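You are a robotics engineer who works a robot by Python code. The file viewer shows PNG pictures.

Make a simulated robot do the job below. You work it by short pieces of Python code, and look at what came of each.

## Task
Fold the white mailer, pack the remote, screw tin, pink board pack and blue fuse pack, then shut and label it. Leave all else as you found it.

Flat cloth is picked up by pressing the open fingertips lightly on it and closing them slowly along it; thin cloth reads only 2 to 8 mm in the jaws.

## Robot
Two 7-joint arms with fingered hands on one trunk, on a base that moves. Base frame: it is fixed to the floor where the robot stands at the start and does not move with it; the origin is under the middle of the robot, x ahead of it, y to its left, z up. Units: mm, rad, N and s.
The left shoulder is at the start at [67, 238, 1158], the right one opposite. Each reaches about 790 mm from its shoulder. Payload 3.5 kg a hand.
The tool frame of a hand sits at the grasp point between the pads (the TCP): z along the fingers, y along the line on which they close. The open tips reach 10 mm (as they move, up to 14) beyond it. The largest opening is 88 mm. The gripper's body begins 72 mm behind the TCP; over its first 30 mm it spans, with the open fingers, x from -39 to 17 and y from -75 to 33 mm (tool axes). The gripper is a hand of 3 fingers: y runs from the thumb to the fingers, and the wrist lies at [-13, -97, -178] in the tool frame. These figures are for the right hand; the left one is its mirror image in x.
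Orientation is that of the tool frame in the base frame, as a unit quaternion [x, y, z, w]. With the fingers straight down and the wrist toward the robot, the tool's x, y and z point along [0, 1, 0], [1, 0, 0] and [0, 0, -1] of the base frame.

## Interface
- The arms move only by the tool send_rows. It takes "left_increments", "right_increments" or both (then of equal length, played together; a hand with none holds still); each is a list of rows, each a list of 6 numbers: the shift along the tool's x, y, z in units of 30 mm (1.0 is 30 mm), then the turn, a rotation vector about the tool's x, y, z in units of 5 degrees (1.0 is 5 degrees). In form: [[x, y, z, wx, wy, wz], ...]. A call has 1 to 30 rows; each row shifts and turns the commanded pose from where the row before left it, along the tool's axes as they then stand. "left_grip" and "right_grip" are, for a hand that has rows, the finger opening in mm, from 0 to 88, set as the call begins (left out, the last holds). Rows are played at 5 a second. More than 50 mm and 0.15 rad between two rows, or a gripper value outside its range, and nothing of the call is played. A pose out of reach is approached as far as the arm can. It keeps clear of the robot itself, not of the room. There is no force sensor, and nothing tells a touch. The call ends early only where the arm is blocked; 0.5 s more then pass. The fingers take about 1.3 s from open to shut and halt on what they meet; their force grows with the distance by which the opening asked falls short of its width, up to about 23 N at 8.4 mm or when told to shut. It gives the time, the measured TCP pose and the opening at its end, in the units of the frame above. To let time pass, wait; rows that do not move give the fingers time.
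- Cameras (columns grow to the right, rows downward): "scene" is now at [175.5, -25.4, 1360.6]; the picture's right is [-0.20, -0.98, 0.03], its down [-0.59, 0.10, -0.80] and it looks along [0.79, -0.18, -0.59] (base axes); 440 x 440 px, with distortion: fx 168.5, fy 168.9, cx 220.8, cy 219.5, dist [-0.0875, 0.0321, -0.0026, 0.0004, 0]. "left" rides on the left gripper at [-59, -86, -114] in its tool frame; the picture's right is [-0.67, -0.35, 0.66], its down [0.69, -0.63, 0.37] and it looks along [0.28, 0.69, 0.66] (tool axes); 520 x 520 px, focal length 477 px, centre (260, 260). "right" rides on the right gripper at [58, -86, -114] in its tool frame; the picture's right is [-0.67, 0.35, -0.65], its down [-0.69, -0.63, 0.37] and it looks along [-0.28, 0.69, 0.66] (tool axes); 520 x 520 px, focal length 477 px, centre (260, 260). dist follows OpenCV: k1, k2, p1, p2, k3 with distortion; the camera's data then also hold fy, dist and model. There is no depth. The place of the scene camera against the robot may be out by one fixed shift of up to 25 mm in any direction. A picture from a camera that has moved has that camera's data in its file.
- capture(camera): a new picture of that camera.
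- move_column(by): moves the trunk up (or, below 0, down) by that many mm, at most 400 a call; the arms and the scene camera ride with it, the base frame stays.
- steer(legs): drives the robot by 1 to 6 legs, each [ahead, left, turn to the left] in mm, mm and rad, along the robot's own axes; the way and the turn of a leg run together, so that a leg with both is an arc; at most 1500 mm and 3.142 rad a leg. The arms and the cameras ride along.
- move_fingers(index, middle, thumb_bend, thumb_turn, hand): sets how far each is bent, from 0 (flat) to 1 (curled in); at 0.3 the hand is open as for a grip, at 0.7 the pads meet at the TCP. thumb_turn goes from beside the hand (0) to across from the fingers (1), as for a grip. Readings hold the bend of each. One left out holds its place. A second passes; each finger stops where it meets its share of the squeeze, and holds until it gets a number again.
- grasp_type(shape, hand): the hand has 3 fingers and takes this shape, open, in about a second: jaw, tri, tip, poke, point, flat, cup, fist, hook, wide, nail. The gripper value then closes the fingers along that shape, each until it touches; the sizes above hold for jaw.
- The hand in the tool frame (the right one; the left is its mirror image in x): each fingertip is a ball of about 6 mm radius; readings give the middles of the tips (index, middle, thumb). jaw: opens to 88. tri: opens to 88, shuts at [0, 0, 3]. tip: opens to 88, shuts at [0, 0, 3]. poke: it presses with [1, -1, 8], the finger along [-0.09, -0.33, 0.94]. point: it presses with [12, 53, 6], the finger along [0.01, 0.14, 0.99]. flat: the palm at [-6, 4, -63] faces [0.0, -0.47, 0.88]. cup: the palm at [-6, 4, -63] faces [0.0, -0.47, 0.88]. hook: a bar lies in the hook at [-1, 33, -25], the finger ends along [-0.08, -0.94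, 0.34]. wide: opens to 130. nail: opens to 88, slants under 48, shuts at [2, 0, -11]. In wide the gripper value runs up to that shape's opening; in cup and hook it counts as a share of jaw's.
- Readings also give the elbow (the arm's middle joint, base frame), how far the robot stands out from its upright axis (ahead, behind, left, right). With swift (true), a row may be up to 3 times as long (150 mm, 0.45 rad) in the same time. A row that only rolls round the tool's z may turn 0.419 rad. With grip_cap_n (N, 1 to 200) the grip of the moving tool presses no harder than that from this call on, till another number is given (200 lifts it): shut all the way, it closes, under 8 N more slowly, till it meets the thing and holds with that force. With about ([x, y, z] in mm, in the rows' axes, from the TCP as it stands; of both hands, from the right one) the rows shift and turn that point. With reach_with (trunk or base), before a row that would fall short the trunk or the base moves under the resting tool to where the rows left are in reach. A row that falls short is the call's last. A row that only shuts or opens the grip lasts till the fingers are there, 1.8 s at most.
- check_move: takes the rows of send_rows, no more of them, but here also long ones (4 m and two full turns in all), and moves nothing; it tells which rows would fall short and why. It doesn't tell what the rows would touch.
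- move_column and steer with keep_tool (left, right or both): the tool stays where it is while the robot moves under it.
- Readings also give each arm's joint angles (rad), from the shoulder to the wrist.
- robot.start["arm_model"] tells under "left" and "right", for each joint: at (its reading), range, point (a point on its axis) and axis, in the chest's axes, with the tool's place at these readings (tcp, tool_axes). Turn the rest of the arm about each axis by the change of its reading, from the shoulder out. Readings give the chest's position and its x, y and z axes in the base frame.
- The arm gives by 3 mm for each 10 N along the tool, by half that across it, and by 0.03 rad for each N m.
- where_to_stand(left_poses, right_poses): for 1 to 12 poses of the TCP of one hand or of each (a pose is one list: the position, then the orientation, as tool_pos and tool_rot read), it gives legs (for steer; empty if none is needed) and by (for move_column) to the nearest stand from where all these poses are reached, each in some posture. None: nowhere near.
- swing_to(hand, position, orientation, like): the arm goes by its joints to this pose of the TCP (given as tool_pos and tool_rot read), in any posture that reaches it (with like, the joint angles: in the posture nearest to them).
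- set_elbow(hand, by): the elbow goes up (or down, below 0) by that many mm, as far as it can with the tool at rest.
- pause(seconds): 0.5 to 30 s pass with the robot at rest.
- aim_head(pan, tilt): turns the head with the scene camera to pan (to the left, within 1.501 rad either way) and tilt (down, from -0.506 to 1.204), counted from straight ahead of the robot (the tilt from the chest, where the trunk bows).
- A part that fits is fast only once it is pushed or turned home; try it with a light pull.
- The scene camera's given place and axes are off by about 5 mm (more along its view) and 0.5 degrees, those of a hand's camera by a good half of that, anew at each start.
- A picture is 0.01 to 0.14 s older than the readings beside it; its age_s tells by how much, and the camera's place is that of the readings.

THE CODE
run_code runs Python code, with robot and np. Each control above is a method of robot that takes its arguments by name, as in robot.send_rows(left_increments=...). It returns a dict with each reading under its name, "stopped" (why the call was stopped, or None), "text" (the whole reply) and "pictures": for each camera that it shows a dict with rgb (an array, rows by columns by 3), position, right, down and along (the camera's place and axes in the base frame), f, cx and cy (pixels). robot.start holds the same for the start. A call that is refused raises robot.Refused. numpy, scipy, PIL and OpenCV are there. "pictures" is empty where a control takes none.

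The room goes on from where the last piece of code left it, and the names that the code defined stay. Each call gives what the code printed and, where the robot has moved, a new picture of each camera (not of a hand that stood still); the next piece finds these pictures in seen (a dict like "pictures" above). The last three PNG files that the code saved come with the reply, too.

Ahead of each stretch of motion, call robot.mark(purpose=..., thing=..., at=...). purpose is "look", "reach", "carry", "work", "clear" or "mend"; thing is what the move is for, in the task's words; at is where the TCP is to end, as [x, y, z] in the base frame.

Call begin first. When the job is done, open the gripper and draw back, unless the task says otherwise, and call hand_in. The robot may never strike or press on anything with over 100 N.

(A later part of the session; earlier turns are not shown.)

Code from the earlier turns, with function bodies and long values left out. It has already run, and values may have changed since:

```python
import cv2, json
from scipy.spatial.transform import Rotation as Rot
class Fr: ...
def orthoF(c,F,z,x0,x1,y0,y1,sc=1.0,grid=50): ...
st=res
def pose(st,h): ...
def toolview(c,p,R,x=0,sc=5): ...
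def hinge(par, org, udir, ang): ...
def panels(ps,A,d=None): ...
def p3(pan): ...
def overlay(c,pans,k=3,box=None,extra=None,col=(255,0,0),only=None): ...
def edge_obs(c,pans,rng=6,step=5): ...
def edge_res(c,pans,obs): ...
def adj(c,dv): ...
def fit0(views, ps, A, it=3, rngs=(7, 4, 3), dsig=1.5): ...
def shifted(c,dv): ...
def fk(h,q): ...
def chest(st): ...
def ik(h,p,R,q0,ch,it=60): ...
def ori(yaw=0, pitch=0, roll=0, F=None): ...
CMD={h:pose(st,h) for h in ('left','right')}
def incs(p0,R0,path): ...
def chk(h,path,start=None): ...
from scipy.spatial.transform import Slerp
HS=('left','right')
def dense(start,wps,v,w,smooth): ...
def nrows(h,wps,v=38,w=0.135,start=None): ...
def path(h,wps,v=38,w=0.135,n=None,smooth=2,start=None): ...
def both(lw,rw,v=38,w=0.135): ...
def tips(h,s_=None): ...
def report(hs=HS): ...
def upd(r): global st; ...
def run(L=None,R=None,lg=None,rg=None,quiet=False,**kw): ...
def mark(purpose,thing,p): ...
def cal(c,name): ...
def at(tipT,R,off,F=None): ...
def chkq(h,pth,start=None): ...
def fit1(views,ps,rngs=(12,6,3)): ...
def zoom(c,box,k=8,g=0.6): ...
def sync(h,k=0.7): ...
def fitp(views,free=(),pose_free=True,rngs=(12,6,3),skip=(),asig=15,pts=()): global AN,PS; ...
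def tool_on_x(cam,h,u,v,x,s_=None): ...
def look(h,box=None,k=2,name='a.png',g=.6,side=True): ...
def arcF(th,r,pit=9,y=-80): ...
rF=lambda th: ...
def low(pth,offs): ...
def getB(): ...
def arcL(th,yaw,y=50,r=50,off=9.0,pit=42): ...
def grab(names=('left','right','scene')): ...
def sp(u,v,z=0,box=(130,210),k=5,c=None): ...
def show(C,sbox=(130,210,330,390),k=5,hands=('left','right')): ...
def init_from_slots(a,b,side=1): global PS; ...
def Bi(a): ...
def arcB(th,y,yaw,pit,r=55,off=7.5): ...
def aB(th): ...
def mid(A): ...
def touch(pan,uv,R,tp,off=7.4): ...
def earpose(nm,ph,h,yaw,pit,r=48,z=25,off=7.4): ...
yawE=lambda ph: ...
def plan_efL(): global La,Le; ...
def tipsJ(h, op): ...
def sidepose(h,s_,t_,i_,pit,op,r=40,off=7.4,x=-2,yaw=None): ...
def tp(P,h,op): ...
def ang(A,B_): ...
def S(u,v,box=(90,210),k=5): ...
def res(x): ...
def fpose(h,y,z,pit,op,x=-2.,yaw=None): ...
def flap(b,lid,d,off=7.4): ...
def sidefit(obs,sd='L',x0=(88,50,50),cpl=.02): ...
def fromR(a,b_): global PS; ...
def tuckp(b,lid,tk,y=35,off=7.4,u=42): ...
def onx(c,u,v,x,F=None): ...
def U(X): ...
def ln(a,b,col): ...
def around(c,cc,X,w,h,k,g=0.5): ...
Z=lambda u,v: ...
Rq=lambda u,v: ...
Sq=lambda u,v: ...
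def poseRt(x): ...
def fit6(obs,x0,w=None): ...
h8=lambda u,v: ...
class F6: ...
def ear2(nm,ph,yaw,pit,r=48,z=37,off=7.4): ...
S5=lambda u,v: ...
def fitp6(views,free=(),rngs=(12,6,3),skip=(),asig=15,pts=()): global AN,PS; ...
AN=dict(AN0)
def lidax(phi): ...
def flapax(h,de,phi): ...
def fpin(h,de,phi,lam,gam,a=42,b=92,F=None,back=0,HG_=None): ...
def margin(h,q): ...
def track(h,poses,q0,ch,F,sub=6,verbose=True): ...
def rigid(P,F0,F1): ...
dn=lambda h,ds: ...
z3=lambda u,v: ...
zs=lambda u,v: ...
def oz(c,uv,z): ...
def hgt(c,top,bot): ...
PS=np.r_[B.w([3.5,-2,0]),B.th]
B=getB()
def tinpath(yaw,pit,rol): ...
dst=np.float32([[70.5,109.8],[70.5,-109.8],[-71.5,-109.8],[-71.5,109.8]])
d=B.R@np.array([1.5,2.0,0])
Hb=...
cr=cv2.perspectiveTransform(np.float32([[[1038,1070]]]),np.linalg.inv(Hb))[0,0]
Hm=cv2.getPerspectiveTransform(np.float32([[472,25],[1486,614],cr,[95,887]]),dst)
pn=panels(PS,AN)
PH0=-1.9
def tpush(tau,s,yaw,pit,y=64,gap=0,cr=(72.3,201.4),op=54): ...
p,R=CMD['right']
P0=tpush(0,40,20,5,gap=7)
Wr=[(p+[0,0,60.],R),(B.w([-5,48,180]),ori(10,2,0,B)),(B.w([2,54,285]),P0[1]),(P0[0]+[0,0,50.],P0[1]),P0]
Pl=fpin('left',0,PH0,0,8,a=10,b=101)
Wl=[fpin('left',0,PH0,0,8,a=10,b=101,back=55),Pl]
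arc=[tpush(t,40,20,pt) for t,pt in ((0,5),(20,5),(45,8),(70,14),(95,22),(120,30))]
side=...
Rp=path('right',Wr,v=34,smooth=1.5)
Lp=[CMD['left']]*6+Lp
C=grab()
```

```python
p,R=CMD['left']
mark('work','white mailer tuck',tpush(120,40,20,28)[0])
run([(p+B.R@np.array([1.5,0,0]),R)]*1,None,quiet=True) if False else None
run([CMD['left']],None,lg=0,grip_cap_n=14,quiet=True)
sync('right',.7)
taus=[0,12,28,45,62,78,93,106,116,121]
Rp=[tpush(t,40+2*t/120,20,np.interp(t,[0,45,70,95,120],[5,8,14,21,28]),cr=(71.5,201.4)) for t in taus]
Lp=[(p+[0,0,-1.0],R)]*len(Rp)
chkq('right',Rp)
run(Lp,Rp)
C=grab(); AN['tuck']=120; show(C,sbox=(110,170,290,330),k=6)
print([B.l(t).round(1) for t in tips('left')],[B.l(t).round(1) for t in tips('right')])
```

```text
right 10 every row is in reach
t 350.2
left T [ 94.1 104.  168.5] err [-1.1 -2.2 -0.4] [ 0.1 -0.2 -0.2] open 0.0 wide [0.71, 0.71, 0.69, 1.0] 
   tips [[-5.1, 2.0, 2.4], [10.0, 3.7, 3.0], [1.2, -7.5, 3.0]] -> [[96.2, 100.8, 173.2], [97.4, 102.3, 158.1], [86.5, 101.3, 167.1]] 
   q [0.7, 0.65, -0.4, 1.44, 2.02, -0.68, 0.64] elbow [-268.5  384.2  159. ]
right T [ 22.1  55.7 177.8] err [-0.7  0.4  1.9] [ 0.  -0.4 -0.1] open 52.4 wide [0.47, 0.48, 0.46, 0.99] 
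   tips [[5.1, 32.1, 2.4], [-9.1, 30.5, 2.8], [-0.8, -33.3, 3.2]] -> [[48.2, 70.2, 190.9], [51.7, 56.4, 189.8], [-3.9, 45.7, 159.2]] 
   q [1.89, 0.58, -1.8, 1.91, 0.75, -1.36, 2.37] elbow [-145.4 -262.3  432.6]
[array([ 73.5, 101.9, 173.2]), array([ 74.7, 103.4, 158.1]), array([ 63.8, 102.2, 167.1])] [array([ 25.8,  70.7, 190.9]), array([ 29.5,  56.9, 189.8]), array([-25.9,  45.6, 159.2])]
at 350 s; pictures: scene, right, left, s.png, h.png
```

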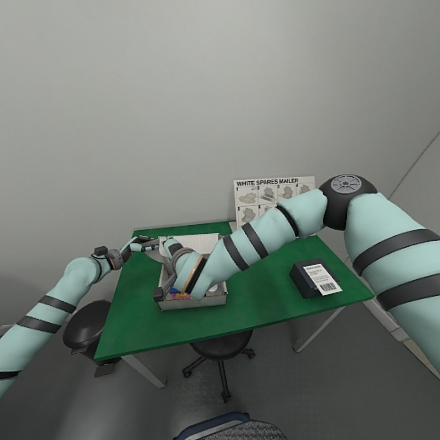

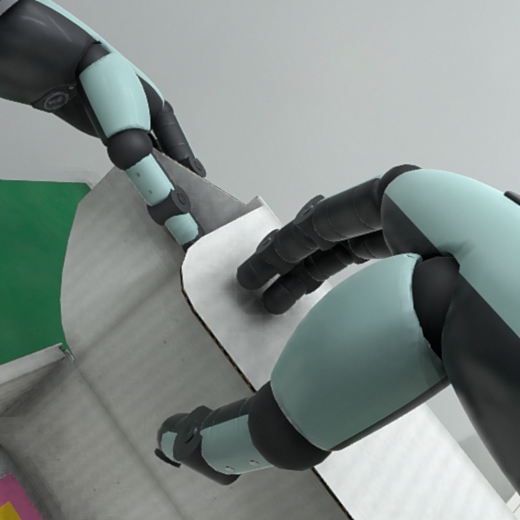

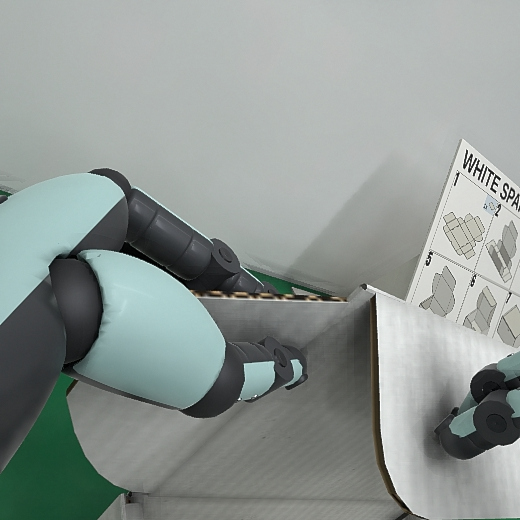

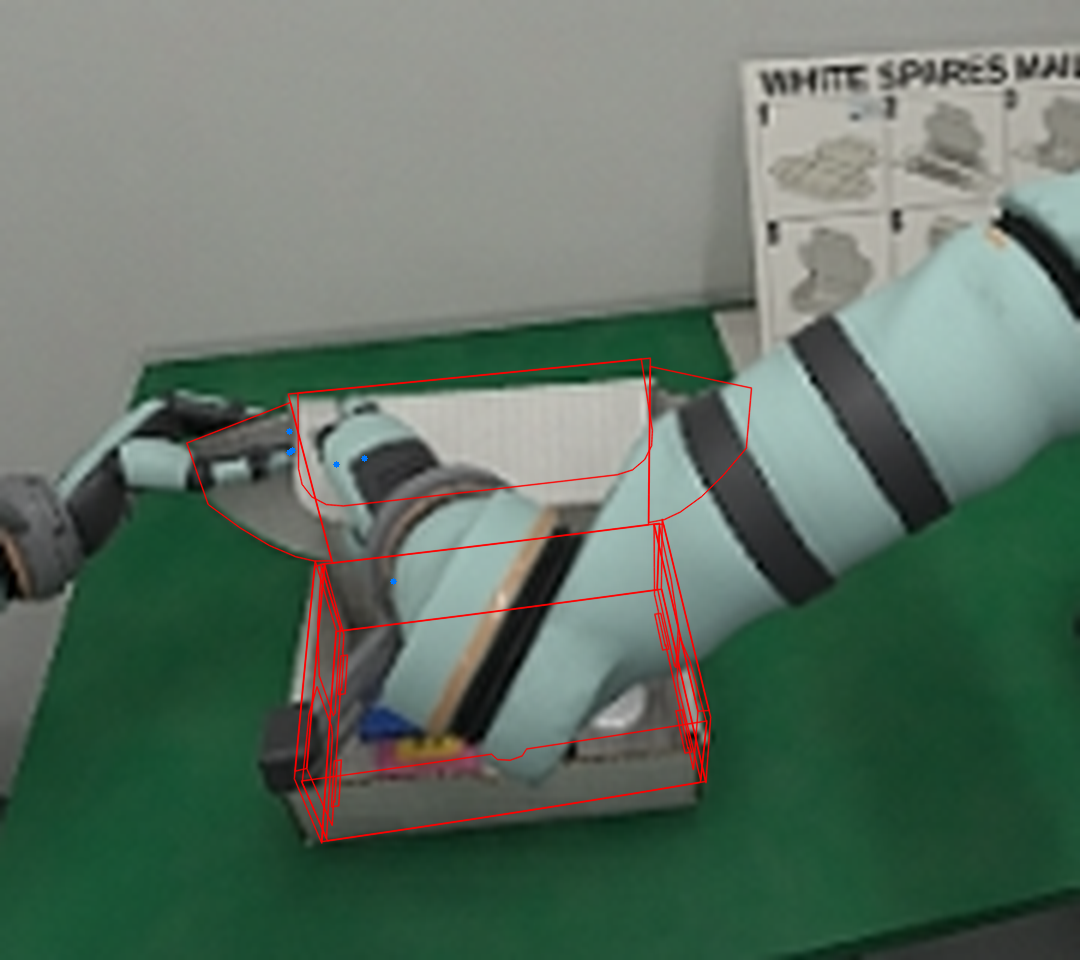

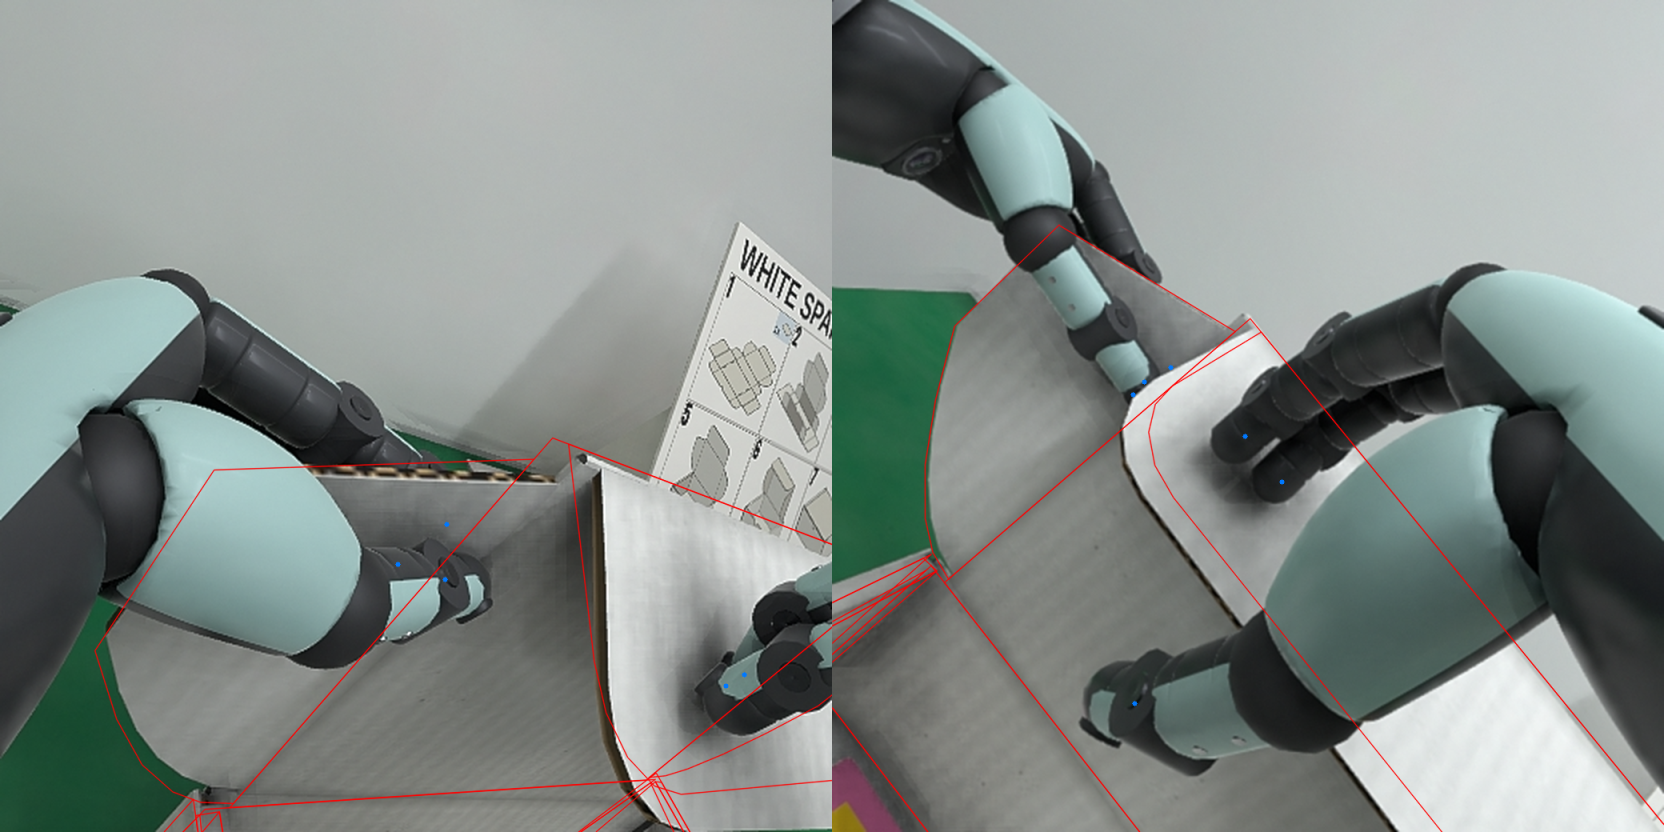

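```python
p,R=CMD['right']
Pa=(B.w([-6,40,262]),ori(22,18,0,B))
Rp=path('right',[(p+B.R@np.array([2,0,35.]),R),Pa],v=30)
mark('clear','white mailer tuck',Pa[0])
run(None,Rp)
C=grab(); AN['tuck']=60
PSk=PS.copy(); ANk=dict(AN); PS[3]-=np.radians(2.5); PS[:3]+=B.R@np.array([-3,2,0])
SK2=('tL','iL','efL','ebL','slotL0','slotL1','tR','efR','ebR','slotR0','slotR1','iR')
cams=fitp([(C['scene'],'scene'),(C['left'],'left'),(C['right'],'right')],free=('lid','dL','dR','tuck'),skip=SK2,rngs=(20,12,6,3))
show(C,sbox=(110,170,290,330),k=6)
```

```text
t 352.0
right T [ 15.8  39.3 262. ] err [-0.2 -0.5  0. ] [ 0.2 -0.  -0.1] open 53.9 wide [0.46, 0.46, 0.46, 0.99] 
   tips [[5.1, 32.5, 3.0], [-10.0, 33.2, 2.8], [-0.8, -33.3, 3.2]] -> [[43.6, 55.6, 269.2], [49.6, 41.7, 269.6], [-12.5, 27.5, 248.6]] 
   q [2.12, 0.72, -1.76, 1.92, 1.15, -1.11, 2.0] elbow [-178.2 -285.5  511.7]
[(32, 0.29), (8, 0.27), (32, 0.24)] []
pose [15.2  6.2  0. ] yaw -4.69 {'lid': (-2.9, 0.2), 'dL': (2.5, 0.4), 'dR': (1.1, 2.3), 'tuck': (64.6, 0.4)}
at 352 s; pictures: scene, right, s.png, h.png
```

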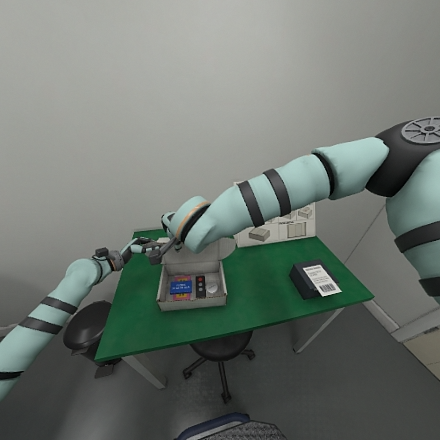

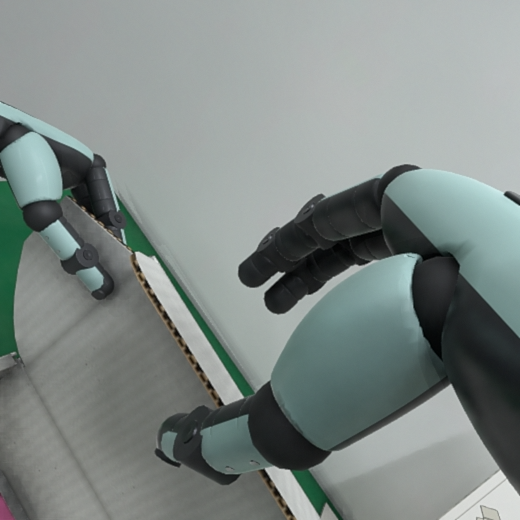

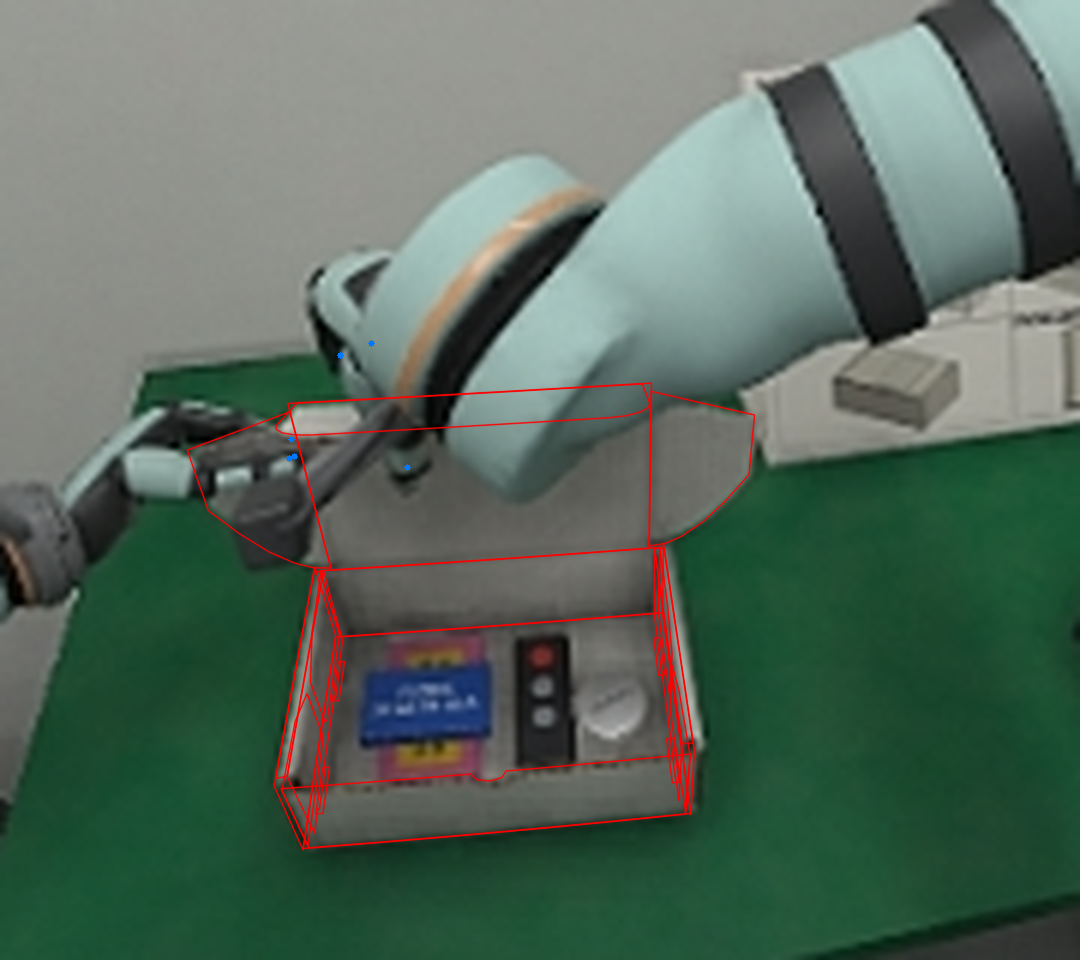

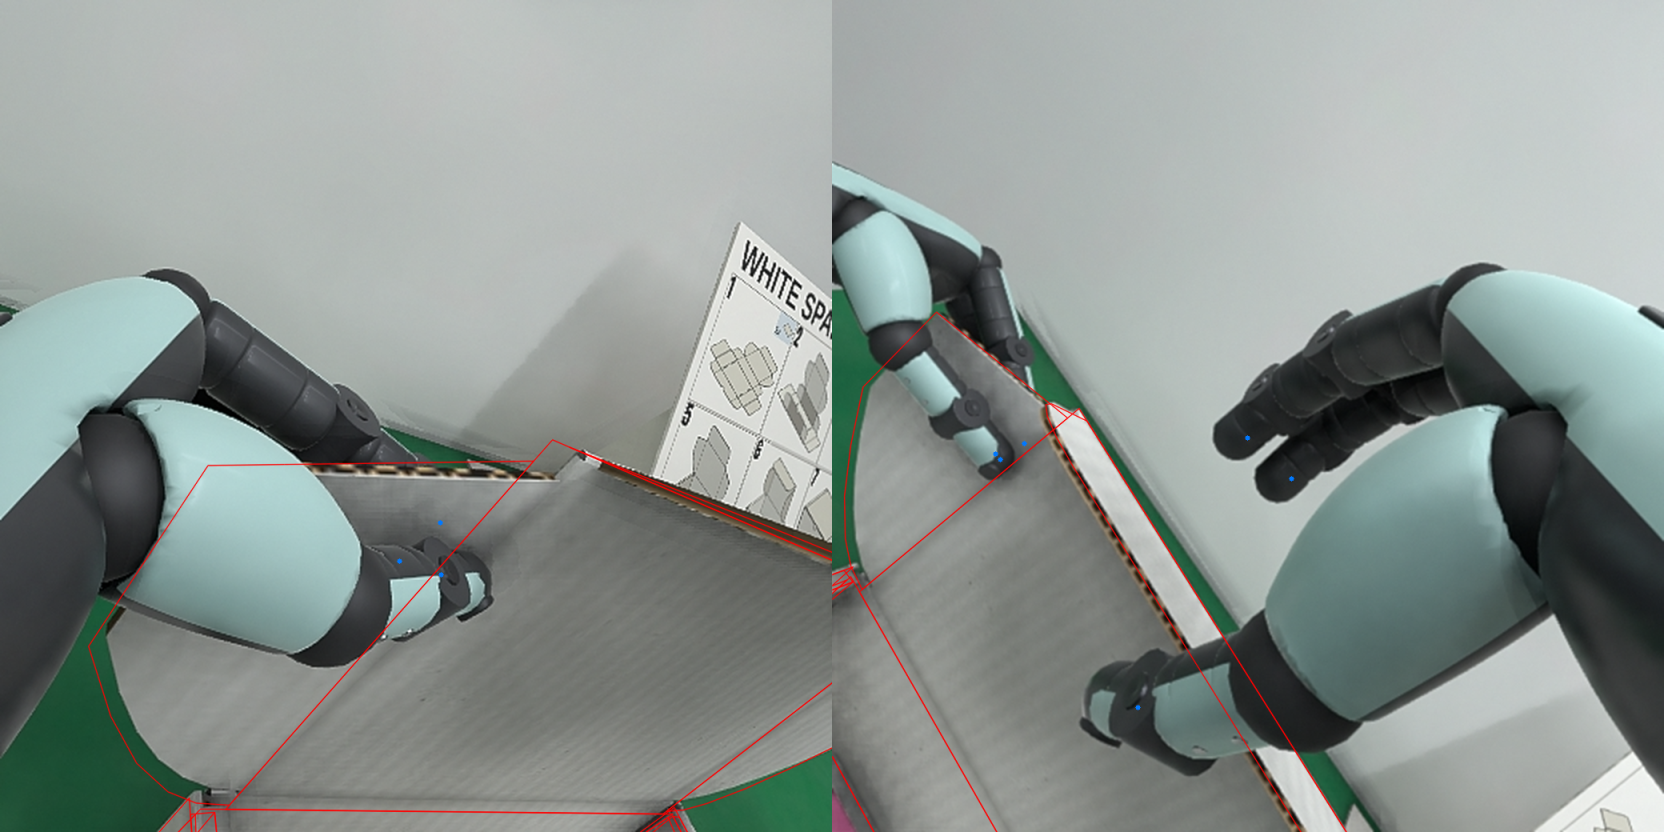

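```python
B=getB(); pn=panels(PS,AN); print(B.l(p3(pn['lid'])).round(1)); PH0=-1.6
ch=chest(st); qa=np.array(st['right_joint angles'])
Pb=fpin('right',0,PH0,0,25,a=46,b=92,back=75); Pb=(Pb[0]+B.R@np.array([-25,0,25]),Pb[1])
ql=np.array(st['left_joint angles'])
for q0 in (ql,[1.0,0.8,-0.7,1.6,1.9,-0.9,0.7]):
    qb,ep,er,pts=ik('right',*Pb,q0,ch,200); print('qb',qb.round(2),round(ep,2),round(er,2),B.l(pts[3]).round())
    for s in np.linspace(0,1,9):
        p,R,pts,_=fk('right',qa+s*(qb-qa)); pw=ch[0]+ch[1]@p; Rw=ch[1]@R
        print('    ',B.l(pw).round(),[x.round().tolist() for x in tp((pw,Rw),'right',54)],'elb',B.l(ch[0]+ch[1]@pts[3]).round())
q=track('right',[Pb]+[fpin('right',de,PH0,lam,25,a=46) for de,lam in ((0,0),(30,8),(60,22),(95,42))],qb,ch,B)
q=track('left',[CMD['left']]+[fpin('left',de,PH0,lam,25,a=46) for de,lam in ((0,0),(30,8),(60,22),(95,42))],ql,ch,B)
```

```text
[[ 67.7 -97.2  68.9]
 [ 71.4 -97.2 201.4]
 [ 71.4  97.2 201.4]
 [ 67.7  97.2  68.9]]
qb [ 0.6  1.1 -0.4  1.8  1.9 -0.7  1. ] 0.0 0.0 [-293. -525.  254.]
     [ -7.  35. 265.] [[23.0, 48.0, 272.0], [-35.0, 22.0, 252.0]] elb [-169. -304.  513.]
     [-19.  37. 244.] [[12.0, 50.0, 246.0], [-49.0, 25.0, 235.0]] elb [-155. -331.  469.]
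     [-24.  32. 233.] [[7.0, 45.0, 232.0], [-55.0, 20.0, 228.0]] elb [-150. -360.  424.]
     [-21.  18. 229.] [[10.0, 30.0, 226.0], [-52.0, 7.0, 227.0]] elb [-156. -389.  382.]
     [-10.  -7. 228.] [[21.0, 5.0, 223.0], [-42.0, -16.0, 227.0]] elb [-170. -419.  343.]
     [  6. -43. 227.] [[37.0, -32.0, 222.0], [-27.0, -50.0, 227.0]] elb [-192. -448.  310.]
     [ 23. -90. 225.] [[54.0, -82.0, 219.0], [-10.0, -95.0, 225.0]] elb [-221. -476.  283.]
     [  38. -147.  221.] [[70.0, -141.0, 216.0], [4.0, -149.0, 222.0]] elb [-255. -502.  264.]
     [  48. -211.  218.] [[80.0, -209.0, 213.0], [14.0, -209.0, 218.0]] elb [-293. -525.  254.]
qb [ 0.7  1.2 -0.5  1.8  1.9 -0.6  1. ] 0.04 0.01 [-292. -528.  264.]
     [ -7.  35. 265.] [[23.0, 48.0, 272.0], [-35.0, 22.0, 252.0]] elb [-169. -304.  513.]
     [-19.  35. 243.] [[12.0, 48.0, 246.0], [-48.0, 23.0, 235.0]] elb [-155. -332.  470.]
     [-23.  29. 232.] [[8.0, 41.0, 230.0], [-54.0, 17.0, 227.0]] elb [-151. -362.  426.]
     [-20.  14. 227.] [[11.0, 26.0, 223.0], [-51.0, 3.0, 225.0]] elb [-157. -392.  385.]
     [-10. -11. 226.] [[21.0, 0.0, 220.0], [-42.0, -21.0, 225.0]] elb [-171. -423.  348.]
     [  5. -47. 225.] [[37.0, -36.0, 219.0], [-27.0, -55.0, 225.0]] elb [-194. -452.  316.]
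     [ 22. -93. 223.] [[54.0, -85.0, 217.0], [-11.0, -98.0, 223.0]] elb [-222. -480.  291.]
     [  37. -149.  220.] [[70.0, -143.0, 215.0], [4.0, -150.0, 220.0]] elb [-256. -506.  274.]
     [  47. -211.  218.] [[80.0, -209.0, 213.0], [14.0, -209.0, 218.0]] elb [-292. -528.  264.]
   [ 0.7  1.2 -0.5  1.8  1.9 -0.6  1. ] err 0 0 elb [-292. -528.  264.] wr [ -48. -378.  284.] cam [ -36. -290.  321.]
   [ 0.8  1.  -0.7  1.6  1.6 -0.5  1.1] err 0 0 elb [-255. -480.  225.] wr [ -23. -310.  227.] cam [ -12. -222.  264.]
   [ 0.5  0.7 -0.4  2.   0.7 -0.9  2. ] err 0 0 elb [-298. -450.  149.] wr [-102. -256.  229.] cam [ -58. -179.  265.]
   [ 0.5  0.4 -0.4  2.1  0.3 -1.3  2.3] err 0 0 elb [-318. -381.   98.] wr [-146. -193.  231.] cam [ -82. -130.  266.]
   [ 0.5  0.2 -0.5  2.1 -0.  -1.6  2.5] err 0 0 elb [-326. -298.   77.] wr [-165. -117.  231.] cam [-87. -73. 266.]
   [ 0.7  0.6 -0.4  1.4  2.  -0.7  0.6] err 0 0 elb [-314.  351.  161.] wr [-37. 277. 184.] cam [-19. 205. 245.]
   [ 0.8  0.8 -0.5  1.4  2.  -0.9  0.7] err 0 0 elb [-301.  380.  203.] wr [-23. 310. 227.] cam [-12. 222. 264.]
   [ 0.6  0.8 -0.5  1.8  1.  -0.7  1.7] err 0 0 elb [-346.  400.  184.] wr [-102.  256.  229.] cam [-58. 179. 265.]
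   [ 0.5  0.6 -0.4  2.   0.5 -1.1  2.1] err 0 0 elb [-365.  343.  121.] wr [-146.  193.  231.] cam [-82. 130. 266.]
   [ 0.5  0.3 -0.4  2.   0.2 -1.4  2.3] err 0 0 elb [-365.  264.   85.] wr [-165.  117.  231.] cam [-87.  73. 266.]
at 352 s; pictures: none, as the robot has not moved
```

```python
mark('reach','white mailer right dust flap',fpin('right',0,PH0,0,25,a=46)[0])
r=upd(robot.set_elbow(hand='right',by=-240)); print(r['text'][:200]); report(('right',))
AA,BB,GM=47,90,22
Ph=fpin('right',0,PH0,0,GM,a=AA,b=BB,back=42); Pg=fpin('right',0,PH0,0,GM,a=AA,b=BB)
p,R=CMD['right']; Sm=Slerp([0,1],Rot.from_matrix([R,Ph[1]]))
Wr=[(B.w([-25,-110,258]),Sm(.4).as_matrix()),(B.w([25,-200,215]),Sm(.85).as_matrix()),(Ph[0]+B.R@np.array([0,-12,4]),Ph[1]),Ph,Pg]
Rp=path('right',Wr,v=36,smooth=1.6); chkq('right',Rp)
print([[x.round().tolist() for x in tp(P,'right',32)] for P in Rp])
Plg=fpin('left',0,PH0,0,GM,a=AA,b=BB); print(B.l(Plg[0]),B.l(CMD['left'][0]),B.l(pose(st,'left')[0]))
```

```text
time: 353.4
left_tool_pos: [907.2, 353.2, 969.9]
left_tool_rot: [0.604, 0.453, -0.537, 0.377]
left_opening: 0.0
left_shape: wide
left_bend: [0.7, 0.7, 0.69, 1.0]
left_fingertips: [[-3.8, 3.1, 3.6], [1
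right T [ 15.4  39.6 261.8] err [-0.6 -0.2 -0.2] [-0.1  0.1 -0. ] open 53.9 wide [0.46, 0.46, 0.46, 0.99] 
   tips [[5.1, 32.5, 3.0], [-10.0, 33.2, 2.8], [-0.8, -33.3, 3.2]] -> [[43.2, 55.9, 268.9], [49.2, 42.1, 269.4], [-12.9, 27.7, 248.5]] 
   q [1.31, 0.45, -0.78, 1.9, 1.11, -1.89, 1.56] elbow [-158.4 -282.3  273.1]
right 13 every row is in reach
[[[16.0, 21.0, 264.0], [-24.0, 6.0, 252.0]], [[11.0, -14.0, 263.0], [-30.0, -27.0, 251.0]], [[6.0, -48.0, 262.0], [-36.0, -59.0, 251.0]], [[1.0, -82.0, 260.0], [-42.0, -91.0, 250.0]], [[2.0, -111.0, 255.0], [-41.0, -118.0, 247.0]], [[12.0, -133.0, 245.0], [-31.0, -139.0, 238.0]], [[24.0, -154.0, 234.0], [-20.0, -158.0, 230.0]], [[35.0, -175.0, 224.0], [-9.0, -178.0, 221.0]], [[50.0, -192.0, 211.0], [5.0, -193.0, 211.0]], [[73.0, -194.0, 192.0], [28.0, -195.0, 194.0]], [[91.0, -182.0, 173.0], [46.0, -182.0, 177.0]], [[94.0, -154.0, 160.0], [50.0, -154.0, 164.0]], [[94.0, -141.0, 155.0], [49.0, -142.0, 158.0]]]
[ 71.6 144.2 158.9] [ 71.5 106.2 168.9] [ 71.5 103.7 168.1]
at 353 s; pictures: scene
```

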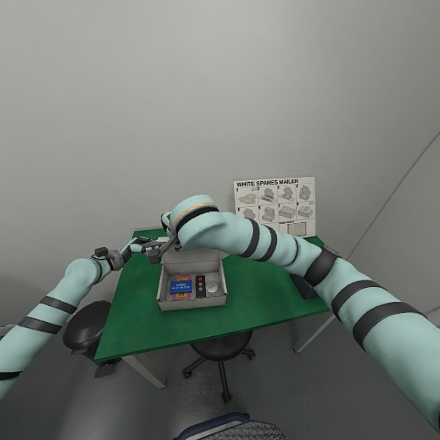

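```python
def closing(h,GM,lag,phe,slip,de=97,AA=47,BB=90):
    W=[fpin(h,d,PH0,lag*max(0,(d-15)/(de-15)),GM,a=AA,b=BB) for d in (0,15,35,55,75,de)]
    W+=[fpin(h,de,f,lag,GM+slip*f/phe,a=AA,b=BB) for f in (phe/3,2*phe/3,phe)]
    return W
def chk2(L,R):
    n=max(len(L),len(R)); L=L+[L[-1]]*(n-len(L)); R=R+[R[-1]]*(n-len(R))
    return robot.check_move(left_increments=incs(*CMD['left'],L),right_increments=incs(*CMD['right'],R))['text']
for GM,lag,phe,slip in [(45,30,40,5),(45,38,40,5),(45,38,40,15),(55,35,42,5),(35,38,38,10)]:
    Ph=fpin('right',0,PH0,0,GM,a=AA,b=BB,back=50)
    Sm=Slerp([0,1],Rot.from_matrix([CMD['right'][1],Ph[1]]))
    Rw=[(B.w([-25,-110,258]),Sm(.4).as_matrix()),(B.w([25,-200,225]),Sm(.85).as_matrix()),Ph]+closing('right',GM,lag,phe,slip)
    Lw=[CMD['left']]*3+closing('left',GM,lag,phe,slip)
    print(GM,lag,phe,slip,'\n'.join(l[:260] for l in chk2(Lw,Rw).split('\n') if 'fingertips' not in l))
GM,lag,phe,slip=45,38,40,10
track('right',[CMD['right']]+Rw[:3]+closing('right',GM,lag,phe,slip),st['right_joint angles'],chest(st),B)
```

```text
45 30 40 5 every row is in reach
45 38 40 5 every row is in reach
45 38 40 15 every row is in reach
55 35 42 5 every row is in reach
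35 38 38 10 every row is in reach
   [ 1.3  0.5 -0.8  1.9  1.1 -1.9  1.5] err 0 0 elb [-147. -299.  274.] wr [-129.  -42.  401.] cam [-133.   34.  344.]
   [ 0.9  0.8 -0.4  2.2  1.3 -1.6  1.6] err 0 0 elb [-218. -445.  232.] wr [-133. -220.  390.] cam [-137. -128.  363.]
   [ 0.6  0.9 -0.1  1.9  1.6 -1.3  1.3] err 0 0 elb [-282. -480.  191.] wr [ -71. -344.  331.] cam [ -65. -249.  341.]
   [ 0.6  0.7 -0.1  1.7  1.5 -1.2  1.2] err 0 0 elb [-265. -443.  169.] wr [ -22. -338.  282.] cam [ -10. -245.  303.]
   [ 0.7  0.7 -0.3  1.7  1.3 -1.3  1.3] err 0 0 elb [-247. -421.  170.] wr [ -22. -279.  278.] cam [ -11. -184.  283.]
   [ 0.7  0.6 -0.3  1.9  1.  -1.4  1.7] err 0 0 elb [-261. -414.  151.] wr [ -66. -248.  280.] cam [ -31. -159.  283.]
   [ 0.6  0.5 -0.3  2.   0.8 -1.6  2. ] err 0 0 elb [-268. -394.  133.] wr [ -98. -216.  280.] cam [ -47. -135.  284.]
   [ 0.6  0.4 -0.4  2.1  0.7 -1.9  2.2] err 0 0 elb [-271. -358.  116.] wr [-122. -176.  281.] cam [ -57. -106.  284.]
   [ 0.6  0.2 -0.4  2.1  0.5 -2.1  2.4] err 0 0 elb [-274. -310.  104.] wr [-136. -131.  281.] cam [-59. -74. 284.]
   [ 0.7  0.1 -0.5  2.   0.3 -2.2  2.6] err 0 0 elb [-277. -255.  102.] wr [-139.  -79.  282.] cam [-51. -39. 284.]
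   [ 0.6  0.2 -0.7  2.   0.1 -2.1  2.7] err 0 0 elb [-296. -298.   89.] wr [-182.  -75.  230.] cam [-97. -36. 250.]
   [ 0.5  0.3 -0.8  2.  -0.2 -1.9  2.9] err 0 0 elb [-316. -321.   81.] wr [-210.  -72.  177.] cam [-130.  -32.  211.]
   [ 0.4  0.3 -0.9  1.9 -0.6 -1.8  2.9] err 0 0 elb [-347. -323.   68.] wr [-227.  -67.  120.] cam [-153.  -28.  167.]
at 353 s; pictures: scene
```

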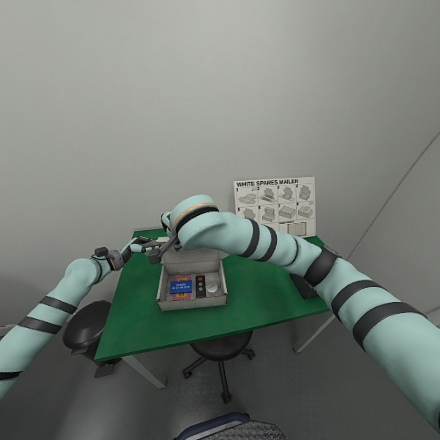

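```python
AA,BB,GM=47,94,35
Ph=fpin('right',0,PH0,0,GM,a=AA,b=BB,back=48); Pg=fpin('right',0,PH0,0,GM,a=AA,b=BB)
p,R=CMD['right']; Sm=Slerp([0,1],Rot.from_matrix([R,Ph[1]]))
Wr=[(B.w([-25,-110,260]),Sm(.4).as_matrix()),(B.w([25,-200,228]),Sm(.85).as_matrix()),(Ph[0]+B.R@np.array([0,-12,8]),Ph[1]),Ph,Pg]
Rp=path('right',Wr,v=34,smooth=1.6)
Plg=fpin('left',0,PH0,0,GM,a=AA,b=BB); sync('left',.7)
Lp=[CMD['left']]*4+path('left',[Plg],n=len(Rp)-5)
print(chk2(Lp,Rp).split('\n')[0]); print([[x.round().tolist() for x in tp(P,'right',32)] for P in Rp[-6:]])
run(Lp,Rp,lg=22,rg=30)
C=grab()
cams=fitp([(C['scene'],'scene'),(C['left'],'left'),(C['right'],'right')],free=('lid','dL','dR','tuck'),skip=SK2,rngs=(12,6,3))
B=getB(); show(C,sbox=(110,170,290,330),k=6)
print([B.l(t).round(1) for t in tips('left')],[B.l(t).round(1) for t in tips('right')]); print(B.l(p3(panels(PS,AN)['lid'])).round(1))
```

```text
every row is in reach
[[[38.0, -180.0, 231.0], [-6.0, -183.0, 230.0]], [[57.0, -194.0, 218.0], [13.0, -196.0, 219.0]], [[81.0, -193.0, 202.0], [37.0, -193.0, 204.0]], [[94.0, -178.0, 184.0], [50.0, -178.0, 187.0]], [[94.0, -153.0, 166.0], [50.0, -152.0, 169.0]], [[94.0, -142.0, 158.0], [50.0, -142.0, 162.0]]]
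t 356.4
left T [ 98.2 142.4 163.5] err [-0.2 -1.6  0.6] [ 0.3  0.1 -0.1] open 22.7 wide [0.6, 0.6, 0.6, 1.0] 
   tips [[-4.9, 16.7, 3.5], [8.5, 17.3, 3.6], [-0.8, -17.4, 3.7]] -> [[114.4, 135.3, 165.0], [115.3, 142.9, 154.0], [80.5, 140.4, 162.5]] 
   q [0.88, 0.88, -0.58, 1.46, 1.85, -0.88, 0.83] elbow [-247.   423.4  231.9]
right T [  75.8 -142.8  161.9] err [ 1.   0.6 -1. ] [-0.2  0.2 -0. ] open 28.0 wide [0.56, 0.56, 0.57, 1.0] 
   tips [[4.8, 21.4, 3.6], [-9.4, 21.6, 4.5], [0.4, -21.8, 4.0]] -> [[97.6, -138.9, 163.1], [96.8, -146.3, 151.0], [54.3, -137.5, 160.6]] 
   q [0.64, 0.6, -0.18, 1.71, 1.38, -1.19, 1.2] elbow [-282.6 -385.3  147. ]
[(63, 0.24), (32, 0.23), (27, 0.19)] []
pose [18.8  4.4  0. ] yaw -3.65 {'lid': (-1.1, 0.1), 'dL': (-0.5, 0.3), 'dR': (2.1, 0.3), 'tuck': (56.9, 0.4)}
[array([ 87.1, 136.8, 165. ]), array([ 87.5, 144.4, 154. ]), array([ 52.9, 139.7, 162.5])] [array([  87.8, -138. ,  163.1]), array([  87.5, -145.4,  151. ]), array([  44.5, -139.4,  160.6])]
[[ 67.7 -97.2  68.9]
 [ 67.1 -97.2 201.4]
 [ 67.1  97.2 201.4]
 [ 67.7  97.2  68.9]]
at 356 s; pictures: scene, right, left, s.png, h.png
```

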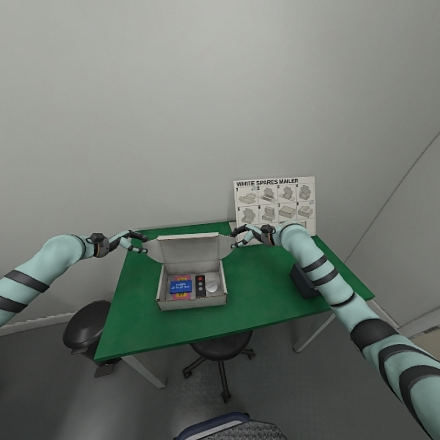

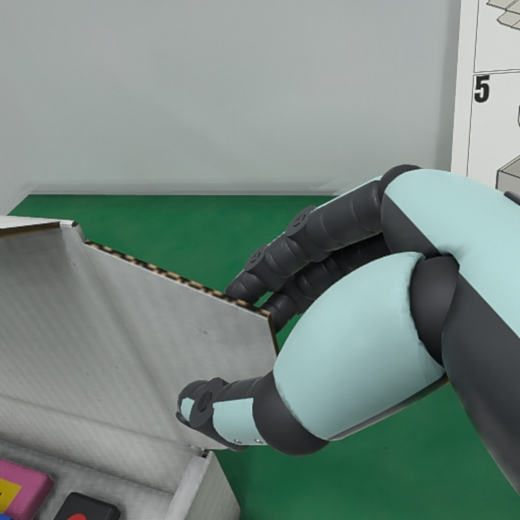

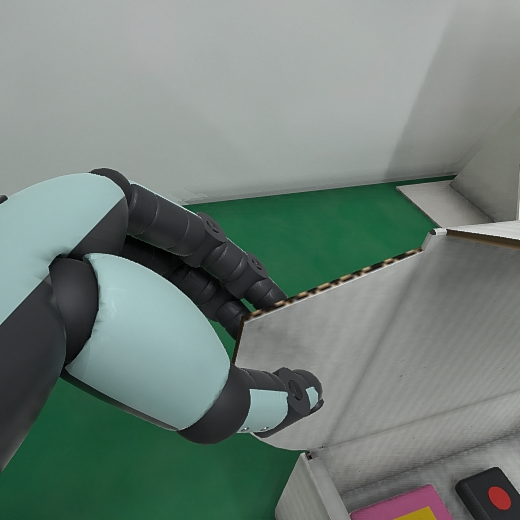

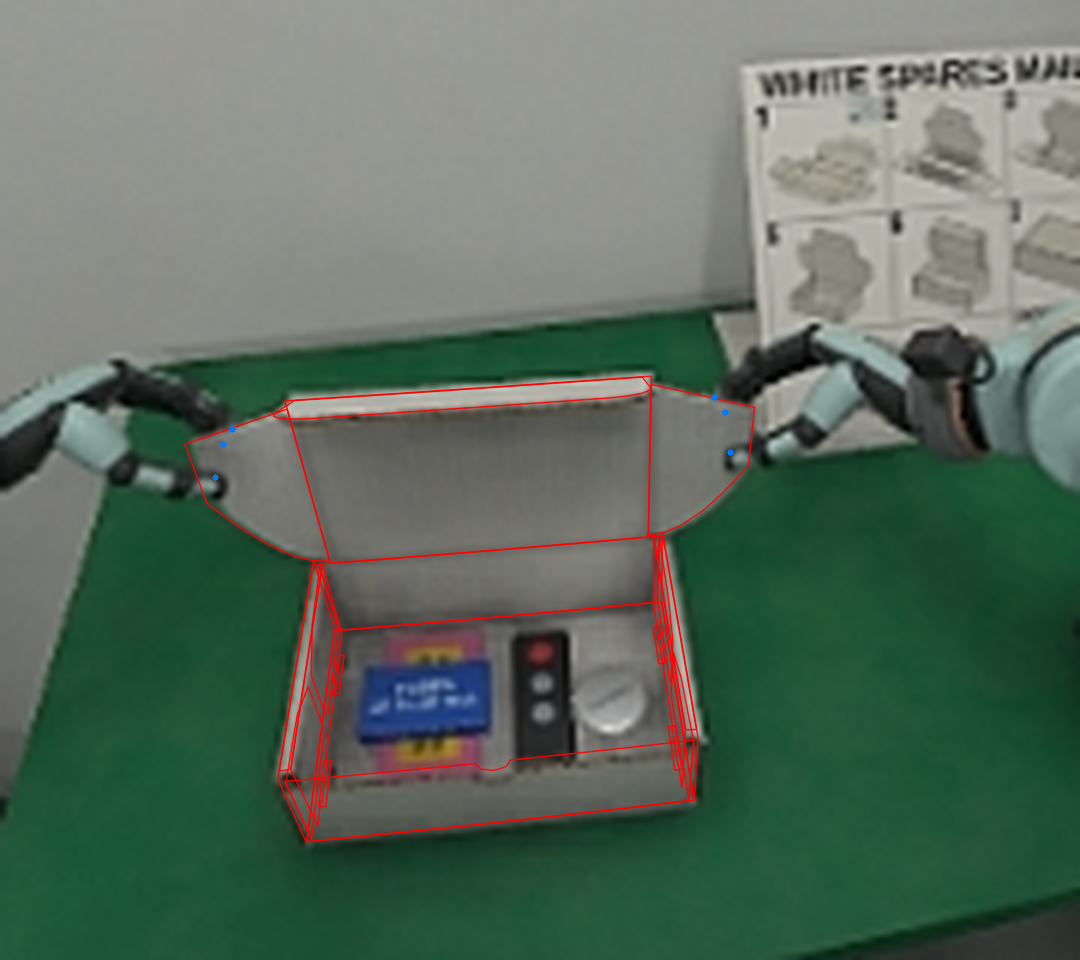

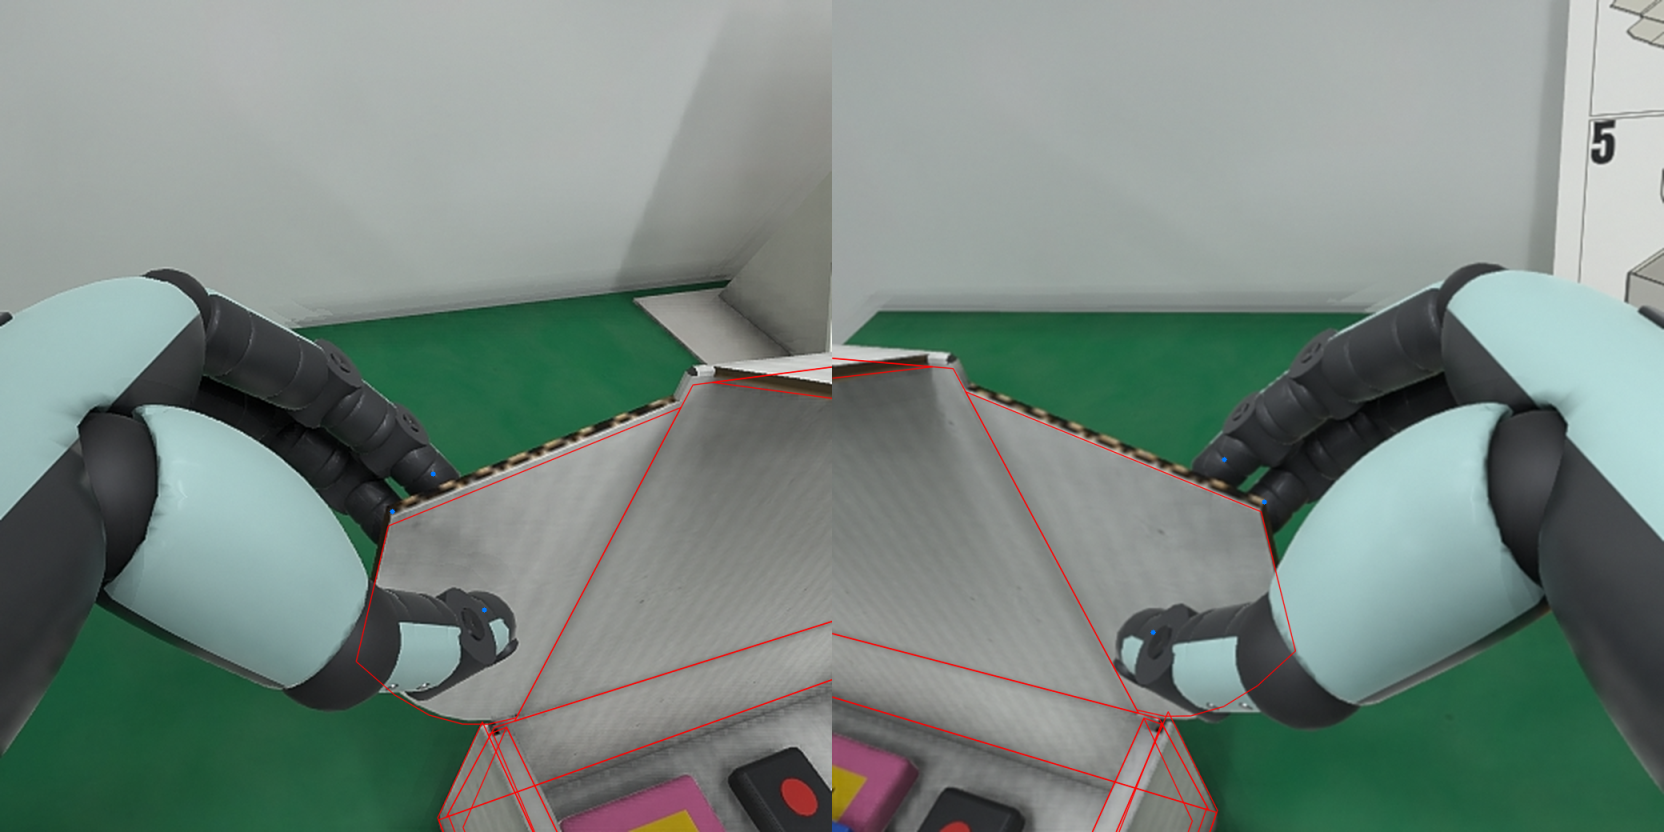

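```python
PH0=0.3; DE,LAG=97,41
run([CMD['left']],[CMD['right']],lg=0,rg=0,grip_cap_n=8,quiet=True)
for h in HS: sync(h,.8)
GA={}
for h in HS:
    t_=B.l(tips(h)); c_=(t_[:2].mean(0)+t_[2])/2; p,R=pose(st,h); c_=B.l(p+R@np.array([0,0,3.3])); GA[h]=(abs(c_[1])-97.2,c_[2]-69); print(h,c_.round(1),t_.round(1).tolist())
def fp(h,de,phi,lam,gam,dy=0):
    P=fpin(h,de,phi,lam,gam,a=GA[h][0],b=GA[h][1],back=3.3); return (P[0]+B.R@np.array([0,dy,0]),P[1])
ds=[4,12,22,33,44,55,66,76,85,92,96,DE]
Lp,Rp=[[fp(h,d,PH0,LAG*max(0,(d-18)/(DE-18)),GM) for d in ds] for h in HS]
print(chk2(Lp,Rp).split('\n')[0])
mark('work','white mailer dust flaps',Rp[-1][0])
run(Lp,Rp)
C=grab(); AN['dL']=AN['dR']=DE; AN['tuck']=62; show(C,sbox=(110,170,290,330),k=6)
print([B.l(t).round(1) for t in tips('left')],[B.l(t).round(1) for t in tips('right')])
```

```text
left [ 69.7 140.1 161.3] [[74.9, 137.2, 165.3], [75.0, 145.5, 152.7], [64.2, 141.2, 162.7]]
right [  65.7 -140.6  159.9] [[70.3, -136.4, 163.4], [69.2, -146.8, 151.8], [58.2, -140.6, 160.8]]
every row is in reach
t 361.6
left T [ 45.8 105.3 164.4] err [-1.3  7.8  1.4] [ 0.2 -0.1  0.1] open 0.1 wide [0.7, 0.67, 0.71, 1.0] 
   tips [[-6.0, 4.3, 3.6], [8.3, 8.0, 4.0], [1.6, -3.9, 2.0]] -> [[53.5, 104.8, 167.3], [49.6, 112.6, 155.4], [44.0, 101.8, 161.9]] 
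   q [0.62, 0.4, -0.52, 2.07, 0.36, -1.8, 2.56] elbow [-287.4  319.1  113.6]
right T [ 33.  -95.7 162.9] err [-1.6 -4.2  1.3] [-0.1 -0.6 -1.3] open 0.2 wide [0.65, 0.7, 0.68, 1.0] 
   tips [[4.8, 7.9, 6.1], [-8.8, 4.5, 3.1], [2.2, -7.0, 2.2]] -> [[43.6, -98.9, 163.5], [33.1, -100.9, 153.9], [32.2, -88.1, 163.4]] 
   q [0.53, 0.1, -0.45, 2.05, 0.07, -1.86, 2.45] elbow [-318.9 -244.3   80.7]
[array([ 28.2, 102.4, 167.3]), array([ 23.8, 109.9, 155.4]), array([ 19. ,  98.8, 161.9])] [array([  31.3, -101.5,  163.5]), array([  21. , -104.2,  153.9]), array([ 19.3, -91.5, 163.4])]
at 362 s; pictures: scene, right, left, s.png, h.png
```

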